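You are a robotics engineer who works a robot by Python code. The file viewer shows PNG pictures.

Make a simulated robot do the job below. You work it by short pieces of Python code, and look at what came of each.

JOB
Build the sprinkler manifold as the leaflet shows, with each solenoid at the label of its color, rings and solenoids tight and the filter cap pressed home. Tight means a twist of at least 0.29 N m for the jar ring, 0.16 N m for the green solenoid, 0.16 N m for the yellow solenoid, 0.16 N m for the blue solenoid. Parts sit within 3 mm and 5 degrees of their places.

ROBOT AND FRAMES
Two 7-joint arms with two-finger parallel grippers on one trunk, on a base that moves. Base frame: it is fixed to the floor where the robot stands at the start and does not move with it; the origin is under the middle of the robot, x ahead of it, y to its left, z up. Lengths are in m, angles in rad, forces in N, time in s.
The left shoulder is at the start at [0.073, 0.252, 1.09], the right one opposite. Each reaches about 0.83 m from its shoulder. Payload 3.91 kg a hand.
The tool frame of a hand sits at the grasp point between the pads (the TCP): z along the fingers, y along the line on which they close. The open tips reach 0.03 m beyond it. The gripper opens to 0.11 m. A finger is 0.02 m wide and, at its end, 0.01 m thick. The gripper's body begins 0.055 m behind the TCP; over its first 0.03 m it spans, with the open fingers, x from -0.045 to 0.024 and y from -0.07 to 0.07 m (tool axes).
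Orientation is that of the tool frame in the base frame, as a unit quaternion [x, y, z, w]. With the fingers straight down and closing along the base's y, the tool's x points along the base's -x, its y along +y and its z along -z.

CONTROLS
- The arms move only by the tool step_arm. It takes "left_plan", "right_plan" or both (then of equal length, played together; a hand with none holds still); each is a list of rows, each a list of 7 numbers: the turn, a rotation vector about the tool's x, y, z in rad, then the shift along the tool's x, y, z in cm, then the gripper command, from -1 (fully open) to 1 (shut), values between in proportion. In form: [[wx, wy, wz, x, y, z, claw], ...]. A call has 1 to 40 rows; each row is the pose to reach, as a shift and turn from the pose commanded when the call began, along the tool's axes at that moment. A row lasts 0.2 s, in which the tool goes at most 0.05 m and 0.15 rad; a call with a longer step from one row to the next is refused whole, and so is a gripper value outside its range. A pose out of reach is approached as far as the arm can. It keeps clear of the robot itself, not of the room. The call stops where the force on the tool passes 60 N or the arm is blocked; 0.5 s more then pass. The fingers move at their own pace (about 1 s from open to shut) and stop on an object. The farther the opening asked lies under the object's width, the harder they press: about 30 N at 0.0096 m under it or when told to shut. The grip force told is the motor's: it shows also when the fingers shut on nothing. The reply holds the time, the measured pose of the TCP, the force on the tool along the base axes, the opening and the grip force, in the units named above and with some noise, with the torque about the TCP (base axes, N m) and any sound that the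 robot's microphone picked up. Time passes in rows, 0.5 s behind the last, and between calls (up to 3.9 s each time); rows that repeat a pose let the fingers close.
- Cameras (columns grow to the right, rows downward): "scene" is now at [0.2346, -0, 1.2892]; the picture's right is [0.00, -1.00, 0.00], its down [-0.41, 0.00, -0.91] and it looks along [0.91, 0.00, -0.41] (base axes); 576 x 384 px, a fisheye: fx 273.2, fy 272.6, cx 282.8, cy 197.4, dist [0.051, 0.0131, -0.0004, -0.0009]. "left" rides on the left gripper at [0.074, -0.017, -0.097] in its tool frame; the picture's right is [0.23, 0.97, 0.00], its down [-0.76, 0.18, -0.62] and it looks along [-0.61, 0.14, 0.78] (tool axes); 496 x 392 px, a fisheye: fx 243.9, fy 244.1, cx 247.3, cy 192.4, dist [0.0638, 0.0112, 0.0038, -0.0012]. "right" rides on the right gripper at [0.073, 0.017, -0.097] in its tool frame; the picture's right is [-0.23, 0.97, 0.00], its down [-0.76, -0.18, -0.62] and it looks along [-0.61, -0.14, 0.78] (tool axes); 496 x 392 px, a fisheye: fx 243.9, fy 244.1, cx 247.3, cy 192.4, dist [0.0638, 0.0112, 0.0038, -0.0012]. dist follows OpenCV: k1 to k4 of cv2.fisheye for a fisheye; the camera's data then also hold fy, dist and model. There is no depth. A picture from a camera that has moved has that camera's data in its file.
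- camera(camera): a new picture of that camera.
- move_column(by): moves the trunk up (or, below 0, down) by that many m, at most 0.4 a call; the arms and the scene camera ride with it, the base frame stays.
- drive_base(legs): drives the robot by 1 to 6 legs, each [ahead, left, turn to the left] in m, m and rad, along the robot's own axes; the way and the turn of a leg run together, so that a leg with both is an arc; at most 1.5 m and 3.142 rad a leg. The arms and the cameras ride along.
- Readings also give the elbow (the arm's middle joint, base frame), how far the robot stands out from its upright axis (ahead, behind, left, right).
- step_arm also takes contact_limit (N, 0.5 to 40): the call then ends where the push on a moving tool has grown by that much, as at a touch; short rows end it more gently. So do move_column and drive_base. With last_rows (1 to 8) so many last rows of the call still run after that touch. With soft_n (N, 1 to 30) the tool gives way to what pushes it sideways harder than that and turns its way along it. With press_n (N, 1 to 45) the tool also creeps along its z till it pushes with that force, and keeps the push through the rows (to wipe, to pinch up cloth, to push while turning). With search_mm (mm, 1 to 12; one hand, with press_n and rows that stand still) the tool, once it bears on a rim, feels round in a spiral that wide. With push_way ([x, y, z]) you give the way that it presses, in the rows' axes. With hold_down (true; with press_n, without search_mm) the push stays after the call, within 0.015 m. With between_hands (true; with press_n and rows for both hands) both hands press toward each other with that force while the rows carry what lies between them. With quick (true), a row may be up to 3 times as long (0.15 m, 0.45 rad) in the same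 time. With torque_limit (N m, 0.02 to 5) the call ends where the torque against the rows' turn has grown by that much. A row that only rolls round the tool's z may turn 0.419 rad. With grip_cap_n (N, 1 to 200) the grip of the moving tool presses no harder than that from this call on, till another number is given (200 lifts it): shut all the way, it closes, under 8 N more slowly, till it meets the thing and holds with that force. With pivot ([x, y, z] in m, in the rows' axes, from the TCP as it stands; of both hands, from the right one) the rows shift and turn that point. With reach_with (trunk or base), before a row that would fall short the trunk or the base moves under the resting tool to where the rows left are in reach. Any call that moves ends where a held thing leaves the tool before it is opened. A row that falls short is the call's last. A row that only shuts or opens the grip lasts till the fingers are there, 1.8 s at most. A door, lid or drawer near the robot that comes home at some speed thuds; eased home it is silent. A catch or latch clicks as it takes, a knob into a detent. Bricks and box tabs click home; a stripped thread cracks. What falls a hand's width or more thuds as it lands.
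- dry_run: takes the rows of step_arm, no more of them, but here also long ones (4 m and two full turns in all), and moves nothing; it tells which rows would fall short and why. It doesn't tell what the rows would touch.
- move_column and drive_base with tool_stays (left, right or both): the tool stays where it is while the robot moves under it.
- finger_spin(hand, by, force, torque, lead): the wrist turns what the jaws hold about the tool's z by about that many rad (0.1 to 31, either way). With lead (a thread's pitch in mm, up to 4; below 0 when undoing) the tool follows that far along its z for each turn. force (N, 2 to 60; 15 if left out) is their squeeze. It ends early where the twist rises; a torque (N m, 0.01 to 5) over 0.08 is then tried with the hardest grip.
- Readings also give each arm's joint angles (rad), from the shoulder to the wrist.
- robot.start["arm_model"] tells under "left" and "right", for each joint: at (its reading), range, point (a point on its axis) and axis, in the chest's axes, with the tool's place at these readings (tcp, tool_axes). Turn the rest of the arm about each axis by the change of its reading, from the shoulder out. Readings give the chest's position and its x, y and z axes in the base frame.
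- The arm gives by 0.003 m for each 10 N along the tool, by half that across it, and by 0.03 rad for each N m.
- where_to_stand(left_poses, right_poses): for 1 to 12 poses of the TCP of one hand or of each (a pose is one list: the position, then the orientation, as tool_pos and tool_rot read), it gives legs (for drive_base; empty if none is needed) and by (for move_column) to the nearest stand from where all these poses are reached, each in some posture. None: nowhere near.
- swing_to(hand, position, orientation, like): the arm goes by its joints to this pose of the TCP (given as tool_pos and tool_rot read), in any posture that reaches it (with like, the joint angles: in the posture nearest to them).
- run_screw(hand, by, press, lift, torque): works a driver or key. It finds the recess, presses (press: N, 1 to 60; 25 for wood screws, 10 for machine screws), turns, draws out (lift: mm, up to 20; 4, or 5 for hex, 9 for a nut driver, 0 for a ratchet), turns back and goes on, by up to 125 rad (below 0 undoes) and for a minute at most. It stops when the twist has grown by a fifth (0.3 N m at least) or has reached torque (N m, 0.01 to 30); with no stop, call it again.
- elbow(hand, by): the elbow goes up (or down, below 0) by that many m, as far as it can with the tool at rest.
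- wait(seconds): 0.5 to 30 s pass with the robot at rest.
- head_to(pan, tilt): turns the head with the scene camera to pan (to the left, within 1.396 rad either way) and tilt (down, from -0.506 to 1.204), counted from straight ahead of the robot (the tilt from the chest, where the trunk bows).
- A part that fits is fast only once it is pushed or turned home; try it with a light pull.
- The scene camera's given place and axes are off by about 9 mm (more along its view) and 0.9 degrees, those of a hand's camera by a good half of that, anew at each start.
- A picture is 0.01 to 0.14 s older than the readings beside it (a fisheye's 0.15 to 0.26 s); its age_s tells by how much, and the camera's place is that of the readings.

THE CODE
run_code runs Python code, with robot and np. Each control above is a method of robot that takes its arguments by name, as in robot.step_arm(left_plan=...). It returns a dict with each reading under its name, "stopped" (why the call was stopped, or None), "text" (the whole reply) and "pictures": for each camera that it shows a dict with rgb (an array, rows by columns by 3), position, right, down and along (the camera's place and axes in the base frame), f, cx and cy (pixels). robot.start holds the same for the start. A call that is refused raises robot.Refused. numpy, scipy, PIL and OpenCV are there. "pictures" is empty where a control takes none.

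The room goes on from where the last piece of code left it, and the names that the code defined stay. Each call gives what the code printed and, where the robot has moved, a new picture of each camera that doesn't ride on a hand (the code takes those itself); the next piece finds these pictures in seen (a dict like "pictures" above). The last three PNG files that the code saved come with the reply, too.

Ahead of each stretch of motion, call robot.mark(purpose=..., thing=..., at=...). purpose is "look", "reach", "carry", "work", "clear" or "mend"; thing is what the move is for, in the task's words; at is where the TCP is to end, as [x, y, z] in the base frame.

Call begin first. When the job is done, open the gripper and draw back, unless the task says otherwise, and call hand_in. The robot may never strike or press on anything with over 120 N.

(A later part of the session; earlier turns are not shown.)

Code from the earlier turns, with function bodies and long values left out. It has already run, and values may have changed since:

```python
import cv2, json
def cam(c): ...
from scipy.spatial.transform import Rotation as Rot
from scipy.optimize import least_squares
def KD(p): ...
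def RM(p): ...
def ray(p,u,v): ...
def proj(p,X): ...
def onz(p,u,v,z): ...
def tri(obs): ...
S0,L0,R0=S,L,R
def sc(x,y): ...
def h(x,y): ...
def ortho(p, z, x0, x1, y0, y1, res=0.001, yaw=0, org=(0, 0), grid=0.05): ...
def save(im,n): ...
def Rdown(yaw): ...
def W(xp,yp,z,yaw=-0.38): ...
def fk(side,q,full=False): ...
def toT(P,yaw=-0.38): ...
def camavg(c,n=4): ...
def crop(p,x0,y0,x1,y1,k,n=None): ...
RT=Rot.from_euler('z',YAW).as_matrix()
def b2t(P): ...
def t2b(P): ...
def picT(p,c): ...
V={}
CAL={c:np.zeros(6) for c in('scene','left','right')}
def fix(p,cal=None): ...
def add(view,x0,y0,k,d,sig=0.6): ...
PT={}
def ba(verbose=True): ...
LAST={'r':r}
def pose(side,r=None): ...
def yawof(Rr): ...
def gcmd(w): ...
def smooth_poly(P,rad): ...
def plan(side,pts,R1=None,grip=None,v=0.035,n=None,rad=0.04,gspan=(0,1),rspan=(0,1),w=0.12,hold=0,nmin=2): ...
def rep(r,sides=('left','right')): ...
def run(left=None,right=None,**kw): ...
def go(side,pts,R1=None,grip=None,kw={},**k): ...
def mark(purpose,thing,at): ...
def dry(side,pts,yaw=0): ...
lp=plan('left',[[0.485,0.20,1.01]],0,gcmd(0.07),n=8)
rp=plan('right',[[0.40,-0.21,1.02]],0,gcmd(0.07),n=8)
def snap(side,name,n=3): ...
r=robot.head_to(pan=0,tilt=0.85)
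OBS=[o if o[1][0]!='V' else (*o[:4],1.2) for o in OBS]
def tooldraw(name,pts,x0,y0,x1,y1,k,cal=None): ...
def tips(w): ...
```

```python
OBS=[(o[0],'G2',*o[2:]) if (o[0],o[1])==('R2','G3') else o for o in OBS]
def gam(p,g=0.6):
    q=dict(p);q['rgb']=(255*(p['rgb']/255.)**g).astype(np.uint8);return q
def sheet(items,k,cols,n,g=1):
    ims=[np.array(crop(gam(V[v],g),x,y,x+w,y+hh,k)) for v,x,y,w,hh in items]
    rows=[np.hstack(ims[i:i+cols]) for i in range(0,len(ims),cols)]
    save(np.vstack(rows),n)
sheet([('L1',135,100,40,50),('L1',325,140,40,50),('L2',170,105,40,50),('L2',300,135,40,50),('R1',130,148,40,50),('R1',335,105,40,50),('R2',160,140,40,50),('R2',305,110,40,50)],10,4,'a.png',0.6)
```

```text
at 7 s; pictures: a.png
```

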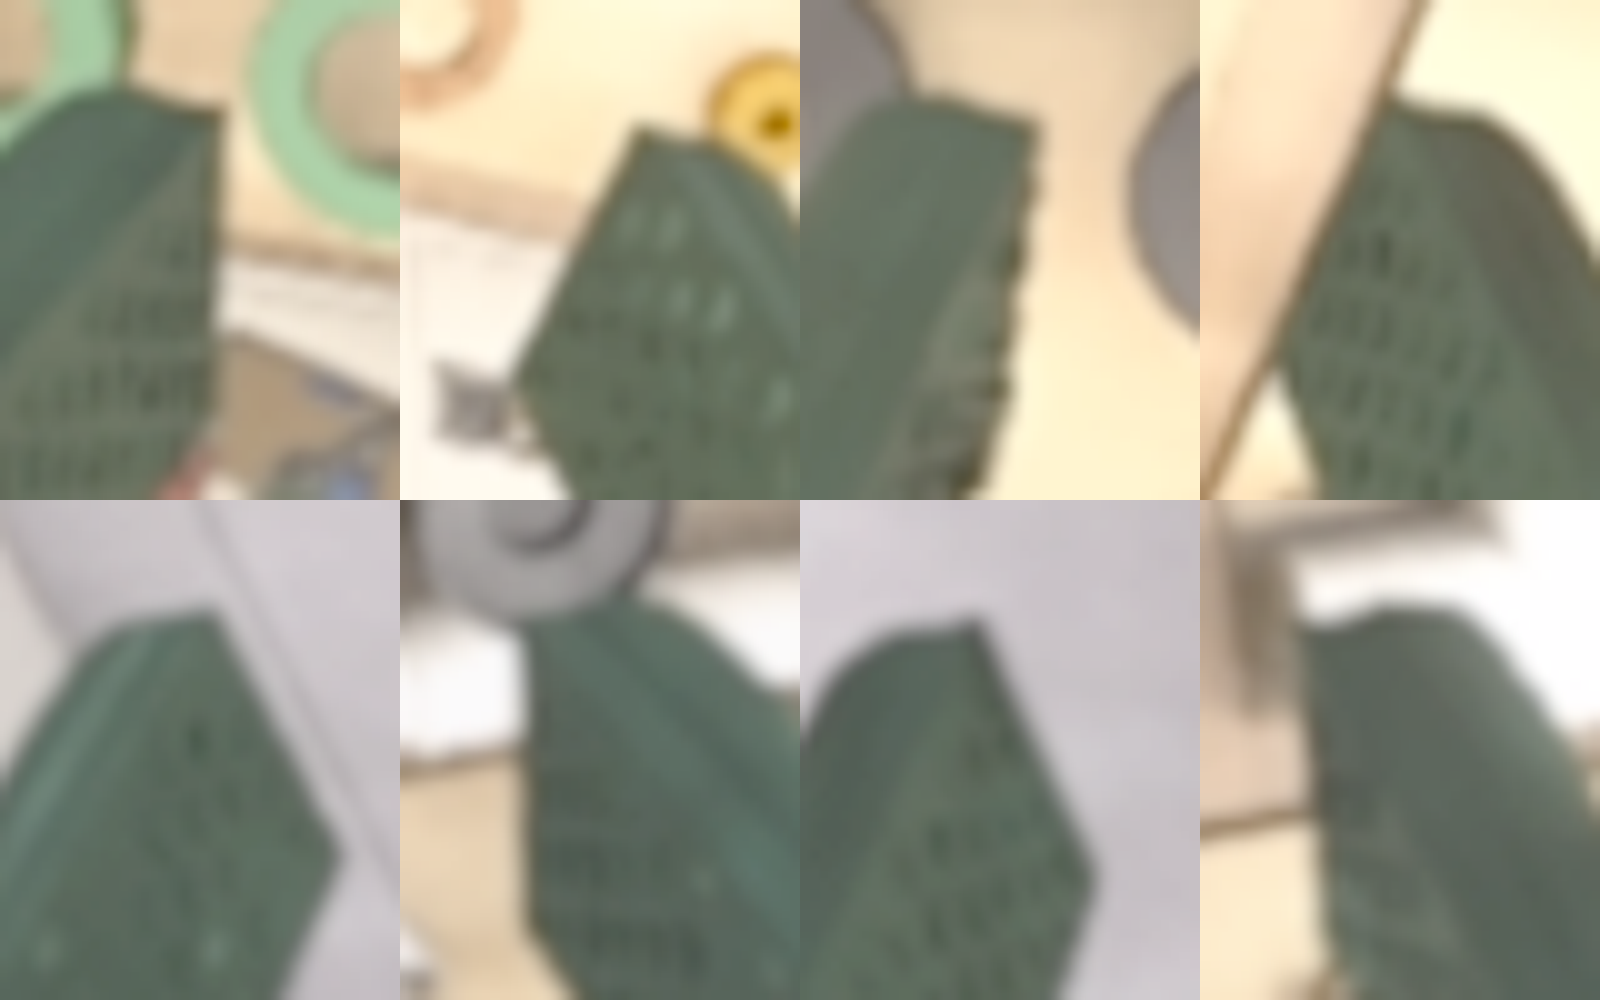

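```python
FOB=[]
def fadd(v,x0,y0,k,ox,oy,sy,front,back=None):
    for sx,c in((1,front),(-1,back)):
        if c: FOB.append((v,sx,sy,x0+(c[0]-ox+.5)/k-.5,y0+(c[1]-oy+.5)/k-.5))
V['L1']['w']=V['R1']['w']=0.1098
V['L1']['tool']=(np.array([0.4971,0.1441,1.1771]),None)
def toolof(p):  # tool pose from the nominal camera pose
    Rc=np.array({'left':[[0.23,0.97,0],[-0.76,0.18,-0.62],[-0.61,0.14,0.78]],'right':[[-0.23,0.97,0],[-0.76,-0.18,-0.62],[-0.61,-0.14,0.78]]}[p['cam']]).T
MNT={}
for sd,vs in(('left',['L2']),('right',['R2'])):
    p=V[vs[0]];t,Rr=p['tool'];MNT[sd]=(Rr.inv().apply(p['position']-t),Rr.inv().as_matrix()@RM(p));print(MNT[sd])
for sd,p in(('left',L0),('right',R0)):
    t=np.array(robot.start[sd+'_tool_pos']);Rr=Rot.from_quat(robot.start[sd+'_tool_rot']);print(Rr.inv().apply(p['position']-t),Rr.inv().as_matrix()@RM(p))
fadd('L1',135,100,10,0,0,-1,(224,113),(212,412));fadd('L1',325,140,10,400,0,1,(637,120),(510,378))
fadd('L2',170,105,10,800,0,-1,(1043,122));fadd('L2',300,135,10,1200,0,1,(1390,95),(1274,360))
fadd('R1',130,148,10,0,500,-1,(216,606),(345,853));fadd('R1',335,105,10,400,500,1,(524,630),(526,925))
fadd('R2',160,140,10,800,500,-1,(983,614),(1102,875));fadd('R2',305,110,10,1200,500,1,(1300,630))
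```

```text
(array([ 0.0728, -0.0172, -0.0958]), array([[ 0.2263, -0.7608, -0.6082],
       [ 0.9741,  0.1766,  0.1415],
       [-0.0003, -0.6245,  0.781 ]]))
(array([ 0.0736,  0.0167, -0.0975]), array([[-0.227 , -0.7609, -0.6079],
       [ 0.9739, -0.176 , -0.1434],
       [ 0.0022, -0.6245,  0.781 ]]))
[ 0.0735 -0.0176 -0.0978] [[ 0.23   -0.7611 -0.6063]
 [ 0.9731  0.1803  0.1429]
 [ 0.0005 -0.6229  0.7822]]
[ 0.0736  0.0166 -0.0984] [[-0.2276 -0.7611 -0.6075]
 [ 0.9738 -0.1779 -0.1421]
 [ 0.0001 -0.6239  0.7815]]
at 7 s; pictures: none, as the robot has not moved
```

```python
for sd in('left','right'):
  for i in range(3):
    rr=robot.camera(camera=sd);p=rr['pictures'][sd]
    if i==0: print([k for k in rr if k!='pictures'])
    print(rr.get('t'),rr.get(sd+'_tool_pos'),rr.get(sd+'_tool_rot'),p['position'],p['right'],p['along'])
print(LAST['r']['text'])
def fkT(sd,r):
    C=np.array(r['chest axes']).T;T,A=fk(sd,r[sd+'_joint angles']);return b2t(C@T+np.array(r['chest position'])),RT.T@C@A
print(fkT('left',LAST['r']),fkT('right',LAST['r']))
```

```text
['stopped', 'text', 'taken']
None None None [0.7389 0.1579 1.1052] [0.2012 0.9796 0.0003] [ 0.6117 -0.1255 -0.7811]
None None None [0.7389 0.1579 1.1052] [0.2012 0.9796 0.0003] [ 0.6117 -0.1255 -0.7811]
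None None None [0.7389 0.1579 1.1052] [0.2012 0.9796 0.0003] [ 0.6117 -0.1255 -0.7811]
['stopped', 'text', 'taken']
None None None [ 0.5056 -0.1499  1.1185] [ 0.6131  0.79   -0.004 ] [ 0.4891 -0.3836 -0.7833]
None None None [ 0.5056 -0.1499  1.1185] [ 0.6131  0.79   -0.004 ] [ 0.4891 -0.3836 -0.7833]
None None None [ 0.5056 -0.1499  1.1185] [ 0.6131  0.79   -0.004 ] [ 0.4891 -0.3836 -0.7833]
t: 7.5
left_tool_pos: [0.8122, 0.1431, 1.0095]
left_tool_rot: [0.214, 0.977, 0.0, 0.0]
left_ft_force: [-0.7, -0.9, -0.4]
left_torque: [0.03, -0.02, -0.01]
left_grip_width: 0.0694
left_gripper_force: 0.0
left_joint angles: [2.372, 0.771, -1.58, 1.876, 1.808, -1.684, 1.119]
left_elbow: [0.7774, 0.4453, 1.1591]
right_tool_pos: [0.5651, -0.1957, 1.0207]
right_tool_rot: [0.214, 0.977, 0.0, -0.002]
right_ft_force: [-0.5, -0.4, 0.6]
right_torque: [0.01, 0.0, 0.01]
right_grip_width: 0.0705
right_gripper_force: 0.0
right_joint angles: [2.332, 0.897, -1.424, 2.176, -1.26, 1.756, -1.826]
right_elbow: [0.3517, -0.4092, 1.1457]
trunk travel left (down, up): [-0.354, 0.16]
robot x, y, heading: [0.2876, 0.1641, -0.432]
stands out: [0.532, 0.305, 0.527, 0.561]
chest position: [0.3408, 0.1379, 1.1]
chest axes: [[0.782, -0.3615, -0.5077], [0.4196, 0.9077, 0.0], [0.4609, -0.213, 0.8615]]
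head pan, tilt: [0.0, 0.852]
(array([0.4871, 0.2003, 1.0095]), array([[-1.    , -0.0009, -0.0001],
       [-0.0008,  1.    ,  0.0024],
       [ 0.0001,  0.0025, -1.    ]])) (array([ 0.4025, -0.2117,  1.0209]), array([[-1.    , -0.0021, -0.0047],
       [-0.0021,  1.    , -0.0025],
       [ 0.0046, -0.0024, -1.    ]]))
at 7 s; pictures: none, as the robot has not moved
```

```python
def mk(pos,q): return b2t(pos),Rot.from_matrix(RT.T)*Rot.from_quat(q)
V['L1']['tool']=mk([0.7989,0.0867,1.1771],[0.214,0.977,0,0]);V['R1']['tool']=mk([0.499,-0.1354,1.1864],[0.214,0.977,0,0.001])
V['L0']['tool']=mk(robot.start['left_tool_pos'],robot.start['left_tool_rot']);V['R0']['tool']=mk(robot.start['right_tool_pos'],robot.start['right_tool_rot'])
def mount(v):
    p=V[v];t,Rr=p['tool'];return Rr.inv().apply(p['position']-t),Rr.inv()*Rot.from_matrix(RM(p))
def nomR(s):
    M=np.array([[0.227*s,0.974,0],[-0.761,0.178*s,-0.624],[-0.608,0.142*s,0.781]]).T;return Rot.from_matrix(M)
MNT={'left':(np.array([0.0735,-0.0172,-0.0972]),nomR(1)),'right':(np.array([0.0735,0.0168,-0.0975]),nomR(-1))}
for v in('L0','L1','L2','R0','R1','R2'):
    a,b=mount(v);print(v,a,(b*MNT[V[v]['cam']][1].inv()).as_rotvec())
def ctool(p):
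    a,b=MNT[p['cam']];Rr=Rot.from_matrix(RM(p))*b.inv();return p['position']-Rr.apply(a),Rr
INT={c:np.zeros(3) for c in CAL};FG=np.array([0.01,0,0.03]);DV={}
def fix(p,cal=None,intr=None,dv=None):
    e=(cal or CAL)[p['cam']];q=dict(p);Rm=RM(p);k=(intr or INT)[p['cam']]
    q['position']=p['position']+Rm@e[:3];Rm=Rm@Rot.from_rotvec(e[3:]).as_matrix()
    if dv is not None: q['position']=q['position']+dv[:3];Rm=Rot.from_rotvec(dv[3:]).as_matrix()@Rm
    q['right'],q['down'],q['along']=Rm.T;q['f']=p['f']*(1+k[0]);q['fy']=p['fy']*(1+k[0]);q['cx']=p['cx']+k[1]*250;q['cy']=p['cy']+k[2]*250;return q
def ba(verbose=True,si=1e-5,sv=(0.0005,0.001),useF=True):
    global FG
    names=sorted({o[1] for o in OBS})
    names=[n for n in names if sum(o[1]==n for o in OBS)>1]
    ob=[o for o in OBS if o[1] in names]
    X0=np.array([tri([(fix(V[o[0]]),o[2],o[3]) for o in ob if o[1]==n])[0] for n in names])
    cs=['scene','left','right'];sg=np.array([[.005,.005,.008]+[.009]*3,[.003,.003,.004]+[.005]*3,[.003,.003,.004]+[.005]*3])
    views=sorted({o[0] for o in ob});nv=len(views);n0=33+6*nv
    idx={v:[i for i,o in enumerate(ob) if o[0]==v] for v in views}
    ni=np.array([names.index(o[1]) for o in ob]);uv=np.array([o[2:4] for o in ob]);s=np.array([o[4] for o in ob])
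    ct={o[0]:ctool(V[o[0]]) for o in FOB}
    def f(x):
        cal={c:x[6*i:6*i+6] for i,c in enumerate(cs)};intr={c:x[21+3*i:24+3*i] for i,c in enumerate(cs)};X=x[n0:].reshape(-1,3);res=np.zeros((len(ob),2))
        dv=x[33:n0].reshape(-1,6)
        for j,v in enumerate(views):
            P=X[ni[idx[v]]]
            if v in('S0','L0','R0'): P=P@Rot.from_euler('z',x[20]).as_matrix().T+[x[18],x[19],0]
            res[idx[v]]=proj(fix(V[v],cal,intr,dv[j]),P)-uv[idx[v]]
        fr=[];fx={v:fix(V[v],cal,intr) for v in ct}
        for v,sx,sy,u,w in FOB:
            t,Rr=ct[v];fr.append(proj(fx[v],t+Rr.apply([sx*x[30],sy*(V[v]['w']/2+x[31]),x[32]]))-[u,w])
        return np.concatenate([(res/s[:,None]).ravel(),np.ravel(fr)/(0.5 if useF else 500),x[:18]/sg.ravel(),x[18:21]/[.003,.003,.002],x[21:30]/si,(x[30:33]-[.01,0,.03])/[.001,.001,.0007],(dv/([sv[0]]*3+[sv[1]]*3)).ravel()])
    x0=np.concatenate([CAL[c] for c in cs]+[np.zeros(12),[.01,0,.03],np.zeros(6*nv),X0.ravel()])
    so=least_squares(f,x0,loss='soft_l1',f_scale=2,x_scale=0.001,max_nfev=25)
    cov=np.sqrt(np.diag(np.linalg.inv(so.jac.T@so.jac)))
    for i,c in enumerate(cs):
        CAL[c]=so.x[6*i:6*i+6];INT[c]=so.x[21+3*i:24+3*i];print(c,np.round(CAL[c]*1e3,1),'+-',np.round(cov[6*i:6*i+6]*1e3,1),'int',np.round(INT[c]*[100,250,250],2))
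    FG=so.x[30:33];print('cost',round(so.cost,1),'base',so.x[18:21],'finger',FG)
    ff=f(so.x);res=ff[:2*len(ob)].reshape(-1,2)*s[:,None]
    print('rms',{v:round(float(np.sqrt((res[idx[v]]**2).mean())),2) for v in views},'finger rms',np.sqrt((ff[2*len(ob):2*len(ob)+2*len(FOB)]**2).mean())*(0.5 if useF else 500))
    for j,v in enumerate(views): DV[v]=so.x[33+6*j:39+6*j]
    for o,e in zip(ob,res):
        if np.hypot(*e)>1.5: print(' out',o[:2],e)
    for i,n in enumerate(names):
        PT[n]=so.x[n0+3*i:n0+3+3*i]
        if verbose is True or (verbose and n in verbose): print(n,PT[n],np.round(cov[n0+3*i:n0+3+3*i]*1e3,1))
show=['D1','V1','sBFR','sBBL','blu']
ba(show,useF=False);ba(show,si=0.005);ba(show)
for v in DV: print(v,np.round(DV[v]*1e3,1))
```

```text
L0 [ 0.0735 -0.0176 -0.0978] [ 0.0008  0.0014 -0.0028]
L1 [ 0.0735 -0.0168 -0.0983] [0.0011 0.0018 0.0013]
L2 [ 0.0728 -0.0172 -0.0958] [-0.0004 -0.0003  0.001 ]
R0 [ 0.0736  0.0166 -0.0984] [0.0001 0.0004 0.0003]
R1 [ 0.072   0.0153 -0.0968] [-0.      0.0019 -0.0002]
R2 [ 0.0736  0.0167 -0.0975] [ 0.0023  0.0001 -0.0003]
scene [  5.6   6.2 -15.6  -2.1  15.5  -1.4] +- [2.5 2.  2.1 3.2 3.2 2.5] int [-0. -0. -0.]
left [ 0.2  4.1  6.2 -8.5  2.7 -2.9] +- [2.2 2.2 2.4 3.2 3.  2.6] int [ 0. -0. -0.]
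right [  1.1  -2.1  10.  -14.6  -2.5   3.3] +- [2.1 2.  2.3 2.8 2.7 2.7] int [ 0.  0. -0.]
cost 55.8 base [ 0.0008 -0.0003 -0.0001] finger [0.01 0.   0.03]
rms {'L0': 0.32, 'L1': 0.33, 'L2': 0.11, 'R0': 0.36, 'R1': 0.26, 'R2': 0.21, 'S0': 0.32, 'S1': 0.18, 'S3': 0.23} finger rms 5.410101633062594
D1 [0.5394 0.2494 0.8466] [2.6 2.6 3.3]
V1 [0.4222 0.1884 0.8674] [2.8 2.9 4.4]
blu [ 0.3656 -0.2039  0.8623] [2.1 2.2 2.9]
sBBL [0.4348 0.2359 0.8265] [2.3 2.5 4.1]
sBFR [ 0.3352 -0.1393  0.8254] [2.1 2.2 2.9]
scene [  7.4   4.6 -13.4  -0.4  15.7  -1.5] +- [1.7 1.7 2.6 4.2 4.3 1.9] int [ 0.02 -0.55 -0.21]
left [-4.   6.3  4.8 -3.8 -0.4 -1.4] +- [0.5 0.7 1.7 3.8 3.6 1.6] int [ 0.6  -0.46 -0.81]
right [ 0.9  0.3  8.7 -9.8 -2.4  1.4] +- [0.5 0.6 1.6 4.8 3.7 1.7] int [ 0.49  0.59 -1.68]
cost 81.4 base [ 0.0012  0.0001 -0.0001] finger [0.0097 0.0028 0.0302]
rms {'L0': 0.32, 'L1': 0.34, 'L2': 0.12, 'R0': 0.37, 'R1': 0.27, 'R2': 0.21, 'S0': 0.32, 'S1': 0.19, 'S3': 0.23} finger rms 0.7321548939746797
D1 [0.5416 0.2452 0.8486] [1.5 1.1 2.7]
V1 [0.4247 0.1847 0.8696] [1.9 1.8 3.9]
blu [ 0.3676 -0.2056  0.8649] [1.  0.7 2.2]
sBBL [0.4373 0.232  0.8286] [1.1 1.  3.4]
sBFR [ 0.3375 -0.1413  0.8282] [1.  0.7 2.2]
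scene [  7.5   4.4 -13.9  -1.7  17.3  -1.9] +- [1.6 1.5 1.4 2.9 2.7 1.9] int [-0. -0. -0.]
left [-4.2  6.3  6.4 -6.7  2.8 -1.5] +- [0.4 0.6 1.5 2.9 2.5 1.5] int [ 0. -0. -0.]
right [  1.    0.4   9.9 -15.6  -5.4   2.2] +- [0.4 0.6 1.4 2.4 2.  1.6] int [ 0.  0. -0.]
cost 85.8 base [ 0.0009 -0.0001 -0.0002] finger [0.0096 0.0026 0.0302]
rms {'L0': 0.32, 'L1': 0.35, 'L2': 0.14, 'R0': 0.36, 'R1': 0.28, 'R2': 0.21, 'S0': 0.32, 'S1': 0.18, 'S3': 0.23} finger rms 0.7609341762550459
D1 [0.5409 0.2453 0.8489] [1.5 1.1 2.6]
V1 [0.4241 0.1847 0.8699] [1.9 1.8 3.9]
blu [ 0.3674 -0.2055  0.8651] [1.  0.7 2.2]
sBBL [0.4368 0.232  0.8291] [1.1 1.  3.4]
sBFR [ 0.3372 -0.1413  0.8283] [0.9 0.7 2.1]
L0 [-0.1  0.1 -0.1  0.1  0.4  0.3]
L1 [ 0.3  0.1 -0.5  0.3 -0.4 -0.3]
L2 [-0.4  0.1  0.7 -0.4 -0.   0.5]
R0 [-0.1 -0.1 -0.1 -0.   0.3 -0.2]
R1 [ 0.5  0.   0.1  0.2 -0.9 -0.6]
R2 [-0.2 -0.2 -0.2 -0.3  0.3  0. ]
S0 [ 0.2 -0.   0.1 -0.3 -0.1 -0.1]
S1 [ 0.2  0.2 -0.1  0.4 -0.1  0.1]
S3 [-0.3 -0.1  0.2 -0.2  0.2 -0. ]
at 7 s; pictures: none, as the robot has not moved
```

```python
mark('reach','diaphragm',[0.541,0.2453,0.868])
go('left',[[0.538,0.243,0.93],[0.541,0.2453,0.90]],0,gcmd(0.03))
snap('left','L3');print(mount('L3')[0])
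crop(V['L3'],0,0,496,280,3,'a.png')
```

```text
left p [0.5403 0.2447 0.9002] yaw 0.001 tilt [0.0059 0.0013] F [ 1.2 -0.4 -0.3] T [-0.01  0.04  0.  ] w 0.0305 gf 0.0 q [2.187, 0.798, -1.681, 1.721, 1.616, -1.513, 0.92]
   {'stopped': None, 't': 9.0, "left joints allow a turn about the tool's z of": [3.84, -2.094]} {}
[ 0.0727 -0.0181 -0.0975]
at 9 s; pictures: scene, a.png
```

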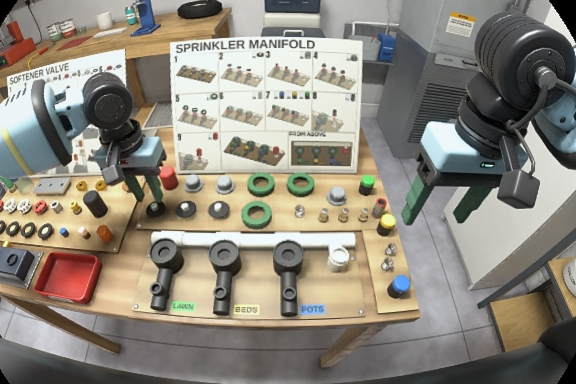

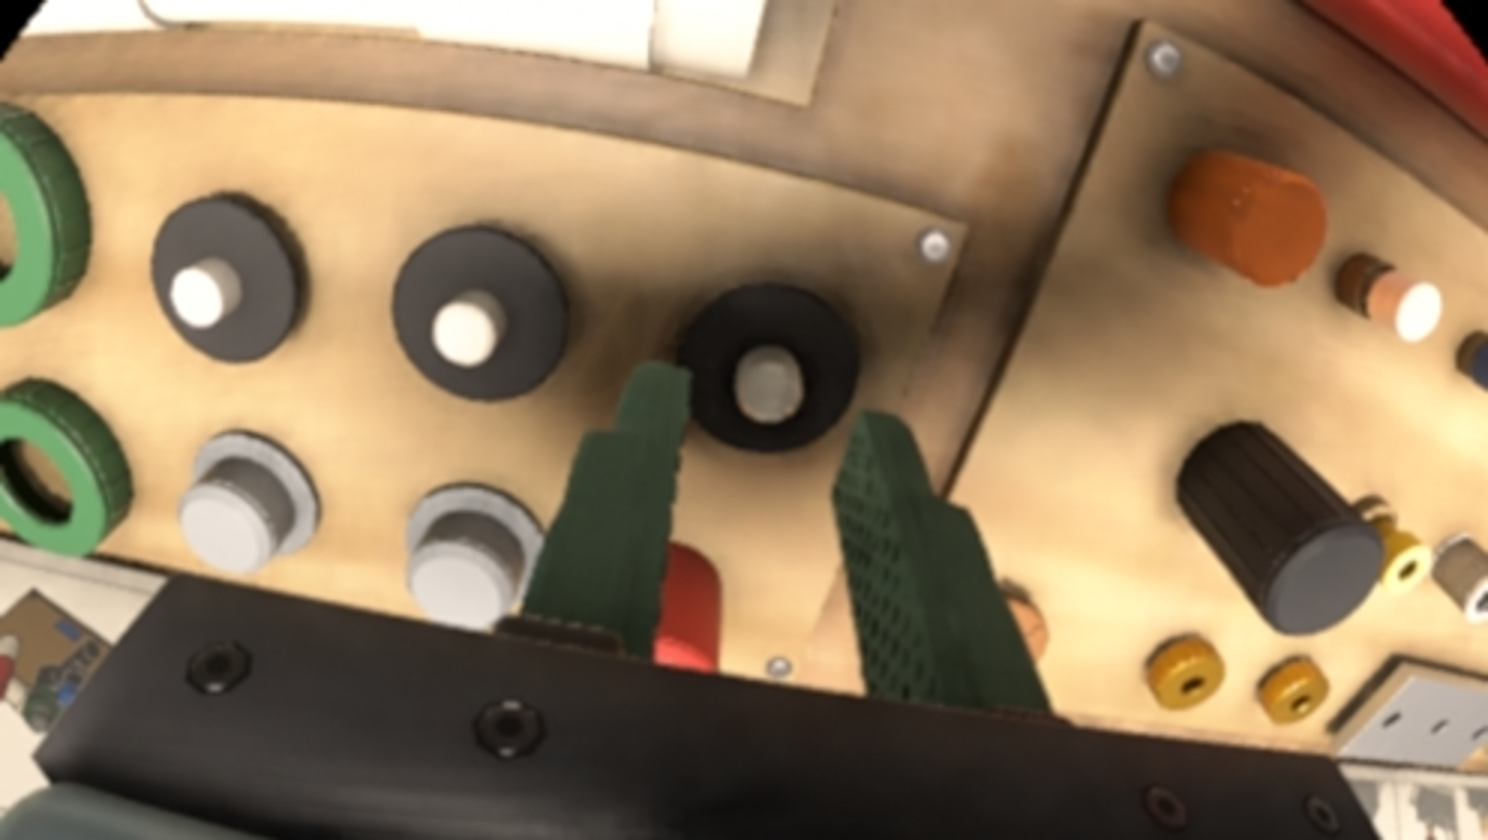

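```python
from scipy.ndimage import map_coordinates, gaussian_filter1d
def FV(v): return fix(V[v],dv=DV.get(v))
def circ(c,r,a): return np.stack([c[0]+r*np.cos(a),c[1]+r*np.sin(a),np.full_like(a,c[2])],-1)
def cfit(v,c,r,arc=(0,360),s=2.5,pol=0,fixr=False,it=3,wt=None):
    # angles in degrees in the table plane, 0 = away from robot, 90 = left ; pol +1: brighter outside
    p=FV(v);c=np.array(c,float);img=p['rgb'].astype(np.float32)
    arcs=[arc] if np.isscalar(arc[0]) else arc
    a=np.radians(np.concatenate([np.arange(x,y,5.) for x,y in arcs]))
    for k in range(it):
        U=proj(p,circ(c,r,a));Tn=proj(p,circ(c,r,a+.01))-U;N=np.stack([Tn[:,1],-Tn[:,0]],1);N/=np.linalg.norm(N,axis=1)[:,None]
        N*=np.sign(((proj(p,circ(c,r*1.02,a))-U)*N).sum(1))[:,None]
        ss=s if k==0 else max(1.2,s*0.6);ts=np.arange(-ss-1,ss+1.01,0.1)
        Q=U[:,None]+ts[None,:,None]*N[:,None]
        pr=np.stack([map_coordinates(img[...,ch],[Q[...,1],Q[...,0]],order=3,mode='nearest') for ch in range(3)],-1)
        g=gaussian_filter1d(pr,4,axis=1,order=1,mode='nearest')
        m=np.linalg.norm(g,axis=2) if pol==0 else pol*(g@(np.ones(3) if wt is None else np.array(wt,float)))
        m=m[:,10:-10];j=m.argmax(1);ok=(j>0)&(j<m.shape[1]-1);st=m.max(1);ok&=st>0.25*np.median(st)
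        E=(U+ts[10:-10][j][:,None]*N)[ok];aa=a[ok];NN=N[ok]
        P=np.array([onz(p,u,w,c[2]) for u,w in E])
        def f(x):
            an=np.arctan2(P[:,1]-x[1],P[:,0]-x[0]);return ((proj(p,circ([x[0],x[1],c[2]],r if fixr else x[2],an))-E)*NN).sum(1)
        so=least_squares(f,[c[0],c[1],r],loss='cauchy',f_scale=0.25,x_scale=1e-3)
        c[:2]=so.x[:2];r=r if fixr else so.x[2]
    e=f(so.x);return dict(v=v,c=c,r=r,uv=proj(p,c),rms=float(np.median(abs(e))*1.48),n=int((abs(e)<0.5).sum()),N=len(a),E=E)
def pf(d,name=''): print(name,d['v'],'c',d['c'],'r %.2f rms %.2f n %d/%d'%(d['r']*1e3,d['rms'],d['n'],d['N']));return d
def over(v,circles,ctr=None,half=40,k=6,g=0.7,E=()):
    p=FV(v);u=proj(p,circles[0][0] if ctr is None else ctr);x0,y0=int(round(u[0]))-half,int(round(u[1]))-half
    im=np.array(crop(gam(p,g),x0,y0,x0+2*half,y0+2*half,k))
    for c,r in circles:
        for q in proj(p,circ(c,r,np.radians(np.arange(0,360,10.)))): cv2.circle(im,(int(round((q[0]+.5-x0)*k-.5)),int(round((q[1]+.5-y0)*k-.5))),1,(255,0,255),-1)
    for e in E:
        for q in e: cv2.circle(im,(int(round((q[0]+.5-x0)*k-.5)),int(round((q[1]+.5-y0)*k-.5))),1,(0,255,255),-1)
    cv2.putText(im,'%s %d,%d k%d'%(v,x0,y0,k),(4,14),0,0.45,(255,255,0),1)
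    return im
def tile(ims,cols,n):
    H=max(i.shape[0] for i in ims);Wd=max(i.shape[1] for i in ims)
    ims=[np.pad(i,((0,H-i.shape[0]),(0,Wd-i.shape[1]),(0,0))) for i in ims]
    while len(ims)%cols: ims.append(np.zeros_like(ims[0]))
    save(np.vstack([np.hstack(ims[i:i+cols]) for i in range(0,len(ims),cols)]),n)
def setobs(d,name,sig=0.25):
    global OBS
    OBS=[o for o in OBS if (o[0],o[1])!=(d['v'],name)]+[(d['v'],name,d['uv'][0],d['uv'][1],sig)]
add('L3',0,0,3,dict(sTFL=(933,245),sO1=(1165,59),sTBL=(779,666),D1=(769,391),D2=(464,333),D3=(196,296),B2=(228,527)),0.5)
fadd('L3',0,0,3,0,0,-1,(692,371));fadd('L3',0,0,3,0,0,1,(863,409),(832,490))
ba(show)
ims=[]
for v in('L1','L2','L3'):
    for n in('D1','D2','D3'):
        c=PT[n];d=pf(cfit(v,[c[0],c[1],c[2]-0.011],0.0195,pol=1,s=3),n+'disc')
        if v!='L1': ims.append(over(v,[(d['c'],d['r']),(c,0.006)],E=[d['E']]))
tile(ims,3,'a.png')
```

```text
scene [  7.3   5.1 -11.5  -3.9  17.5  -2.1] +- [1.6 1.5 1.1 2.8 2.6 1.8] int [-0. -0. -0.]
left [-4.5  5.9  9.5 -6.5  3.8 -1.5] +- [0.3 0.6 1.  2.3 2.1 1.5] int [ 0. -0. -0.]
right [  1.2   0.2  13.  -14.   -6.9   1.6] +- [0.3 0.5 0.9 2.2 1.8 1.4] int [ 0.  0. -0.]
cost 99.8 base [ 0.0017  0.0008 -0.    ] finger [0.0094 0.0013 0.0299]
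rms {'L0': 0.33, 'L1': 0.35, 'L2': 0.13, 'L3': 0.2, 'R0': 0.37, 'R1': 0.28, 'R2': 0.23, 'S0': 0.31, 'S1': 0.19, 'S3': 0.25} finger rms 0.8794908868666377
D1 [0.5432 0.2465 0.844 ] [1.  0.7 2. ]
V1 [0.4257 0.1856 0.8653] [1.8 1.7 3.7]
blu [ 0.3687 -0.2063  0.8609] [0.8 0.6 1.8]
sBBL [0.4383 0.2331 0.8244] [0.8 0.9 3.1]
sBFR [ 0.3383 -0.1418  0.824 ] [0.7 0.6 1.8]
D1disc L1 c [0.5426 0.2469 0.833 ] r 21.61 rms 0.11 n 72/72
D2disc L1 c [0.5422 0.1781 0.8345] r 21.44 rms 0.15 n 72/72
D3disc L1 c [0.5424 0.1097 0.8343] r 21.49 rms 0.14 n 72/72
D1disc L2 c [0.5434 0.2465 0.833 ] r 21.83 rms 0.17 n 71/72
D2disc L2 c [0.5427 0.1779 0.8345] r 21.61 rms 0.15 n 72/72
D3disc L2 c [0.5432 0.1099 0.8343] r 21.81 rms 0.15 n 53/72
D1disc L3 c [0.5435 0.2465 0.833 ] r 21.78 rms 0.27 n 59/72
D2disc L3 c [0.5429 0.1781 0.8345] r 21.67 rms 0.28 n 63/72
D3disc L3 c [0.5432 0.1095 0.8343] r 21.46 rms 0.15 n 48/72
at 9 s; pictures: a.png
```

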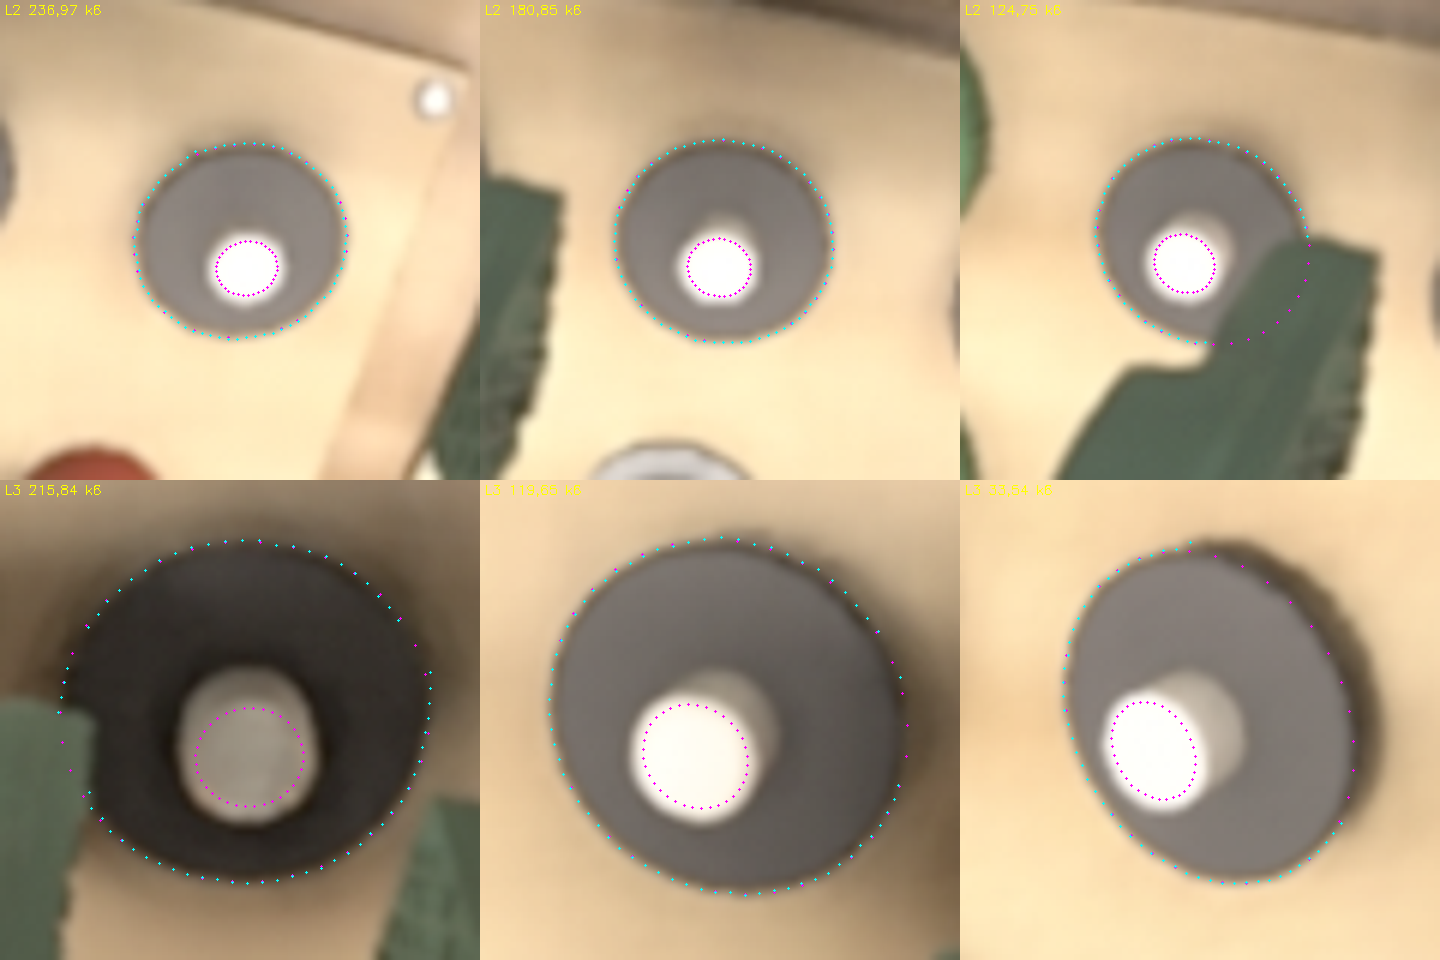

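```python
for v in('L1','L2','L3','S1','S3'):
    for n in('D1','D2','D3'):
        c=PT[n];d=cfit(v,[c[0],c[1],c[2]-0.011],0.0216,pol=1,s=2);setobs(d,n+'d',0.3 if d['n']>55 else 0.6)
for v in('L2','L3'):
    for n in('D2','D3'):
        d=pf(cfit(v,PT[n],0.0073,pol=-1,s=1.5),n);setobs(d,n,0.3)
show=['D1','D1d','D2','D2d','D3','D3d','sTFL','V1']
ba(show,si=0.01);ba(show)
for v in DV: print(v,np.round(DV[v]*1e3,1))
ims=[]
for v,n,hf,k in(('L2','V1',40,6),('L2','V2',40,6),('R2','V3',40,6),('S3','V1',24,10),('S3','V2',24,10),('S3','V3',24,10)):
    c=PT[n];ims.append(over(v,[(c,0.0235),(c,0.009)],half=hf,k=k,g=0.5))
tile(ims,3,'a.png')
```

```text
D2 L2 c [0.5428 0.178  0.8455] r 7.30 rms 0.14 n 72/72
D3 L2 c [0.5432 0.1096 0.8453] r 7.34 rms 0.14 n 72/72
D2 L3 c [0.5429 0.178  0.8455] r 7.16 rms 0.14 n 72/72
D3 L3 c [0.5429 0.1099 0.8453] r 7.31 rms 0.15 n 72/72
scene [  7.5   5.3 -10.9   0.   13.1  -0.8] +- [1.8 1.8 3.2 5.1 5.8 1.8] int [-0.02 -1.21 -0.79]
left [-4.3  5.7  8.4 -2.1 -1.5 -1.6] +- [0.4 0.6 1.2 4.  4.2 1.6] int [ 0.57 -1.12 -1.47]
right [ 1.1 -0.  12.3 -5.6 -1.5  0.5] +- [0.5 0.6 1.2 4.8 4.3 1.7] int [ 0.44  1.11 -2.49]
cost 97.6 base [0.0022 0.0012 0.0002] finger [0.0094 0.0014 0.0299]
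rms {'L0': 0.33, 'L1': 0.31, 'L2': 0.14, 'L3': 0.2, 'R0': 0.39, 'R1': 0.27, 'R2': 0.24, 'S0': 0.32, 'S1': 0.21, 'S3': 0.24} finger rms 0.8661582715093494
D1 [0.5435 0.2465 0.8442] [1.  0.7 2. ]
D1d [0.5438 0.2466 0.8326] [0.9 0.6 1.9]
D2 [0.543  0.178  0.8457] [0.8 0.5 1.5]
D2d [0.5434 0.1779 0.8336] [0.8 0.5 1.5]
D3 [0.5434 0.1097 0.8453] [0.7 0.6 1.3]
D3d [0.5432 0.1096 0.8339] [0.8 0.6 1.4]
V1 [0.4264 0.1857 0.8652] [1.8 1.7 3.7]
sTFL [0.506  0.2766 0.8258] [0.8 0.9 2.1]
scene [  7.7   5.3 -11.4  -3.1  17.3  -1.4] +- [1.5 1.5 1.  2.7 2.5 1.8] int [-0. -0. -0.]
left [-4.4  5.8  9.5 -7.4  3.2 -1.6] +- [0.3 0.6 1.  2.3 2.  1.5] int [ 0. -0. -0.]
right [  1.2   0.2  13.  -14.6  -7.    1.7] +- [0.3 0.5 0.9 2.2 1.7 1.4] int [ 0.  0. -0.]
cost 104.1 base [ 0.0019  0.0009 -0.0001] finger [0.0094 0.0013 0.0299]
rms {'L0': 0.33, 'L1': 0.32, 'L2': 0.15, 'L3': 0.19, 'R0': 0.37, 'R1': 0.27, 'R2': 0.23, 'S0': 0.32, 'S1': 0.2, 'S3': 0.24} finger rms 0.8814472353908859
D1 [0.5432 0.2465 0.8442] [1.  0.7 2. ]
D1d [0.5435 0.2465 0.8327] [0.9 0.6 1.8]
D2 [0.5428 0.178  0.8456] [0.8 0.5 1.5]
D2d [0.5432 0.1779 0.8334] [0.8 0.5 1.4]
D3 [0.5431 0.1097 0.8451] [0.7 0.5 1.3]
D3d [0.5429 0.1096 0.8338] [0.8 0.5 1.4]
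V1 [0.426  0.1855 0.8654] [1.8 1.7 3.7]
sTFL [0.5056 0.2765 0.8258] [0.8 0.8 2. ]
L0 [-0.1  0.1 -0.1  0.   0.4  0.3]
L1 [ 0.4  0.1 -0.4  0.4 -0.5 -0.5]
L2 [-0.6  0.4  0.3 -0.   0.3  0.4]
R0 [-0.1 -0.   0.   0.1  0.1 -0.2]
R1 [ 0.4  0.   0.3  0.5 -0.9 -0.5]
R2 [-0.2 -0.4 -0.6 -0.8  0.6 -0.1]
S0 [ 0.1 -0.1  0.  -0.4  0.1 -0.2]
S1 [ 0.1  0.1 -0.3  0.3  0.1 -0. ]
S3 [-0.1 -0.1  0.3  0.  -0.3  0. ]
L3 [ 0.  -0.2  0.5 -0.5 -0.2  0.3]
at 9 s; pictures: a.png
```

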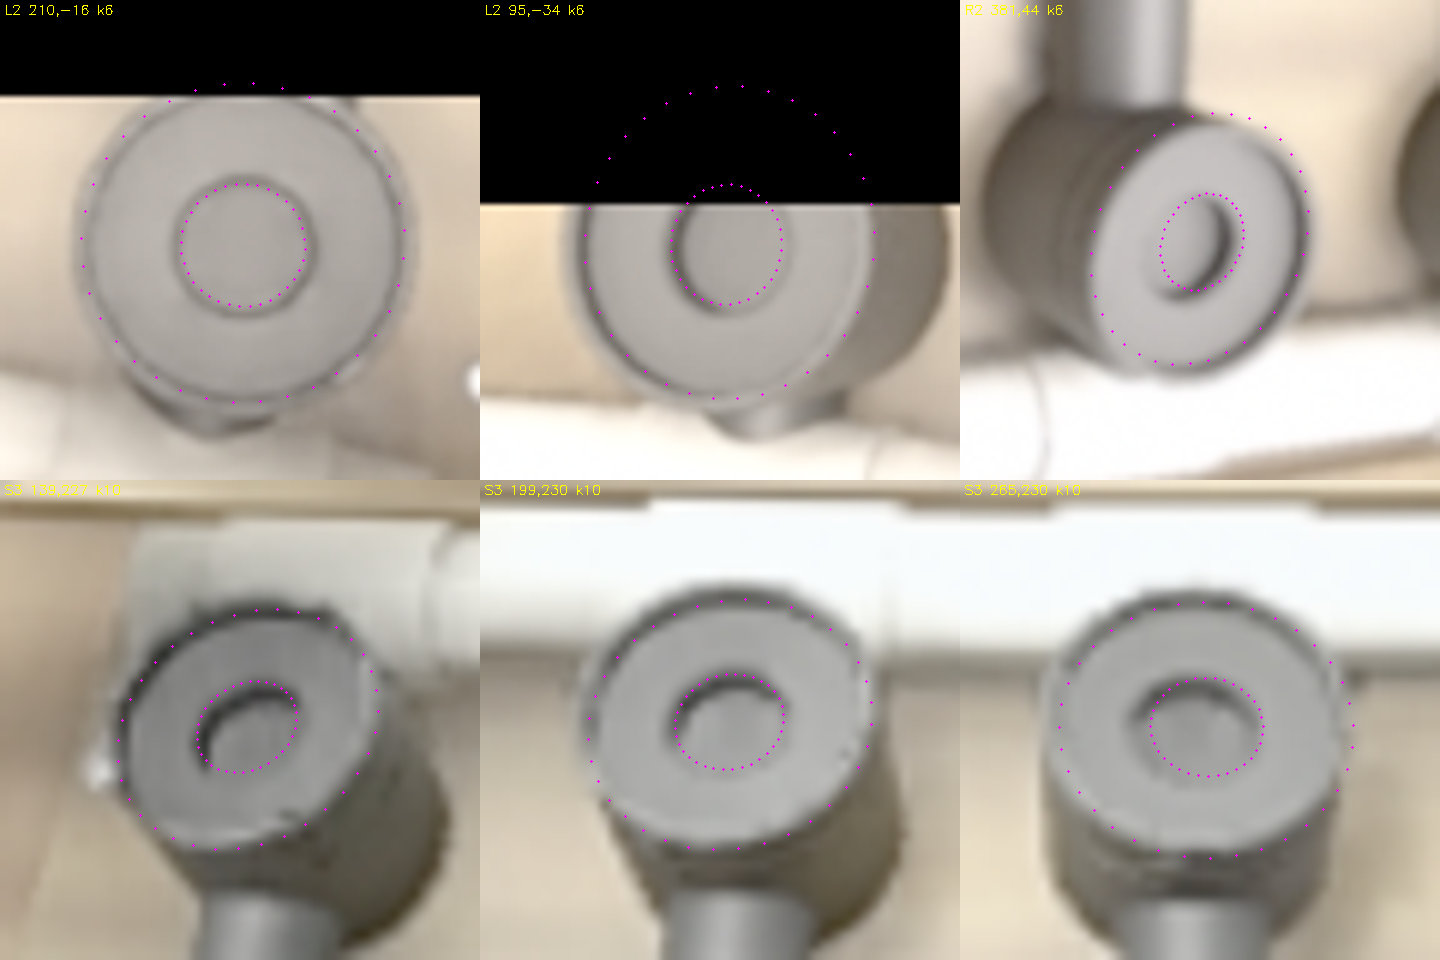

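```python
def relerr(v):
    # tool place by the fitted camera minus tool place by the reading
    t,Rr=ctool(V[v]);return t+DV.get(v,np.zeros(6))[:3]-V[v]['tool'][0]
print(relerr('L3'),relerr('L2'))
tg=np.array([0.5433,0.2465,0.8665])-relerr('L3')
mark('reach','diaphragm',tg)
go('left',[tg+[0,0,0.018],tg],0,kw=dict(contact_limit=5),v=0.012,rad=0.01)
snap('left','L4');print(relerr('L4'))
d=pf(cfit('L4',PT['D1d'],0.0216,pol=1,s=4,arc=[(-40,40),(130,230)]))
t,Rr=ctool(V['L4']);print(Rr.inv().apply(d['c']-t))
tile([over('L4',[(d['c'],d['r']),(PT['D1'],0.0072)],half=60,k=6,g=0.5,E=[d['E']])],1,'a.png')
```

```text
[ 0.0003 -0.0009  0.0004] [ 0.0002  0.0004 -0.0011]
left p [0.5434 0.2447 0.8683] yaw -0.001 tilt [-0.0039 -0.0009] F [0.9 0.7 2.5] T [-0.06 -0.05  0.  ] w 0.0305 gf 0.2 q [2.149, 0.787, -1.721, 1.695, 1.588, -1.454, 0.906]
   {'stopped': None, 't': 10.7, "left joints allow a turn about the tool's z of": [3.84, -2.094]} {}
[ 0.0002  0.0013 -0.0014]
 L4 c [0.5424 0.2463 0.8327] r 21.77 rms 0.32 n 30/36
[0.001  0.0003 0.0342]
at 11 s; pictures: scene, a.png
```

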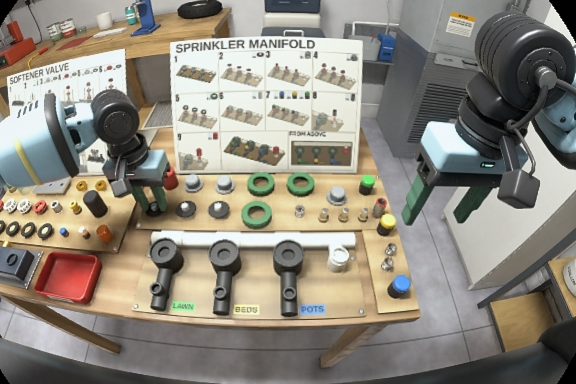

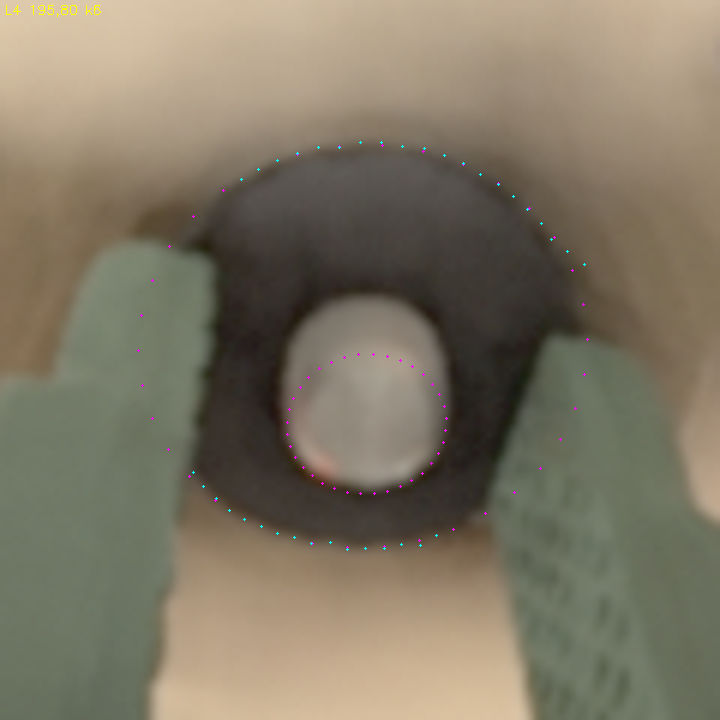

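```python
def grip(side,g,n=1,**kw): return run(**{side:[[0,0,0,0,0,0,g]]*n},**kw)
r=grip('left',1.0,grip_cap_n=15)
snap('left','L5');print(relerr('L5'),ctool(V['L5'])[0],ctool(V['L4'])[0])
d=pf(cfit('L5',PT['D1d'],0.0216,pol=1,s=4,arc=[(-40,20),(120,240)]))
t,Rr=ctool(V['L5']);print(Rr.inv().apply(d['c']-t))
tile([over('L5',[(d['c'],d['r']),(PT['D1'],0.0072)],half=60,k=6,g=0.5,E=[d['E']])],1,'a.png')
```

```text
left p [0.5434 0.2459 0.8696] yaw 0.001 tilt [-0.0024  0.0015] F [0.3 0.8 4.4] T [-0.03 -0.03  0.02] w 0.0129 gf 12.8 q [2.147, 0.787, -1.719, 1.693, 1.59, -1.452, 0.902]
   {'stopped': None, 't': 11.9, "left joints allow a turn about the tool's z of": [3.84, -2.094]} {'left_mean force': [-0.25, 0.54, 4.42], 'right_mean force': [0.08, 0.04, 0.08]}
[ 0.0018 -0.     -0.0015] [0.5452 0.2459 0.8681] [0.5435 0.2459 0.8669]
 L5 c [0.5451 0.2466 0.8327] r 22.32 rms 0.18 n 22/36
[-0.      0.0008  0.0354]
at 12 s; pictures: scene, a.png
```

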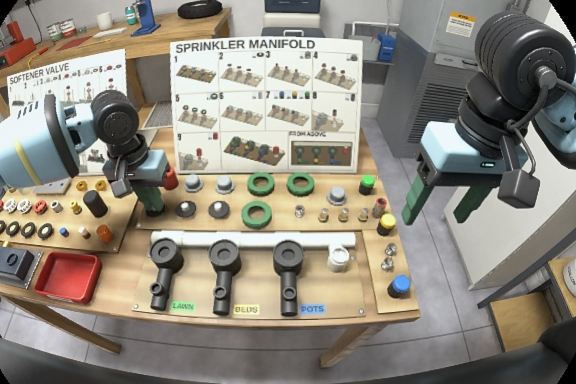

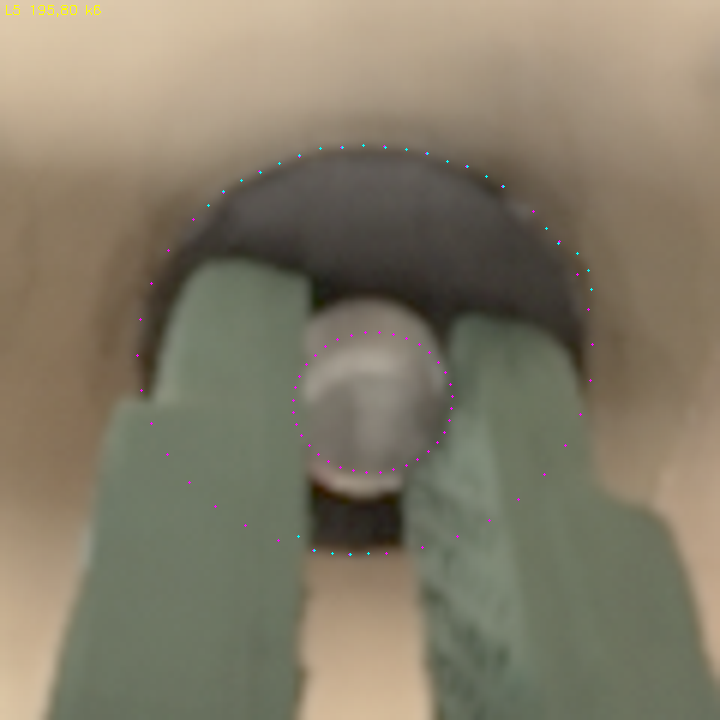

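```python
snap('scene','S4',4)
def sdraw(v,t,Rr,w,half=30,k=10):
    p=FV(v);u=proj(p,t+Rr.apply([0,0,.02]));x0,y0=int(u[0])-half,int(u[1])-half
    im=np.array(crop(gam(p,.6),x0,y0,x0+2*half,y0+2*half,k))
    for P in tips(w):
        q=proj(p,t+Rr.apply(P));cv2.circle(im,(int(round((q[0]+.5-x0)*k-.5)),int(round((q[1]+.5-y0)*k-.5))),3,(255,0,255),-1)
    return im
tile([sdraw('S3',*ctool(V['L2']),0.0694,45,8),sdraw('S3',*ctool(V['R2']),0.0705,45,8),sdraw('S1',*ctool(V['L1']),0.11,72,5),sdraw('S4',*ctool(V['L5']),0.013,24,15)],2,'a.png')
ims=[]
for v,n,hf,k in(('L2','V1',40,6),('L1','V1',24,10),('R2','V3',40,6),('S3','V1',24,10),('S3','V2',24,10),('S3','V3',24,10),('R1','V1',24,10),('R1','V2',24,10),('R1','V3',24,10)):
    c=PT[n].copy();c[2]=0.867;c[0]=0.426;c[1]={'V1':.1855,'V2':.0812,'V3':-.0235}[n]
    ims.append(over(v,[(c,0.025),(c-[0,0,.004],0.0105)],half=hf,k=k,g=0.5))
tile(ims,3,'b.png')
```

```text
at 12 s; pictures: a.png, b.png
```

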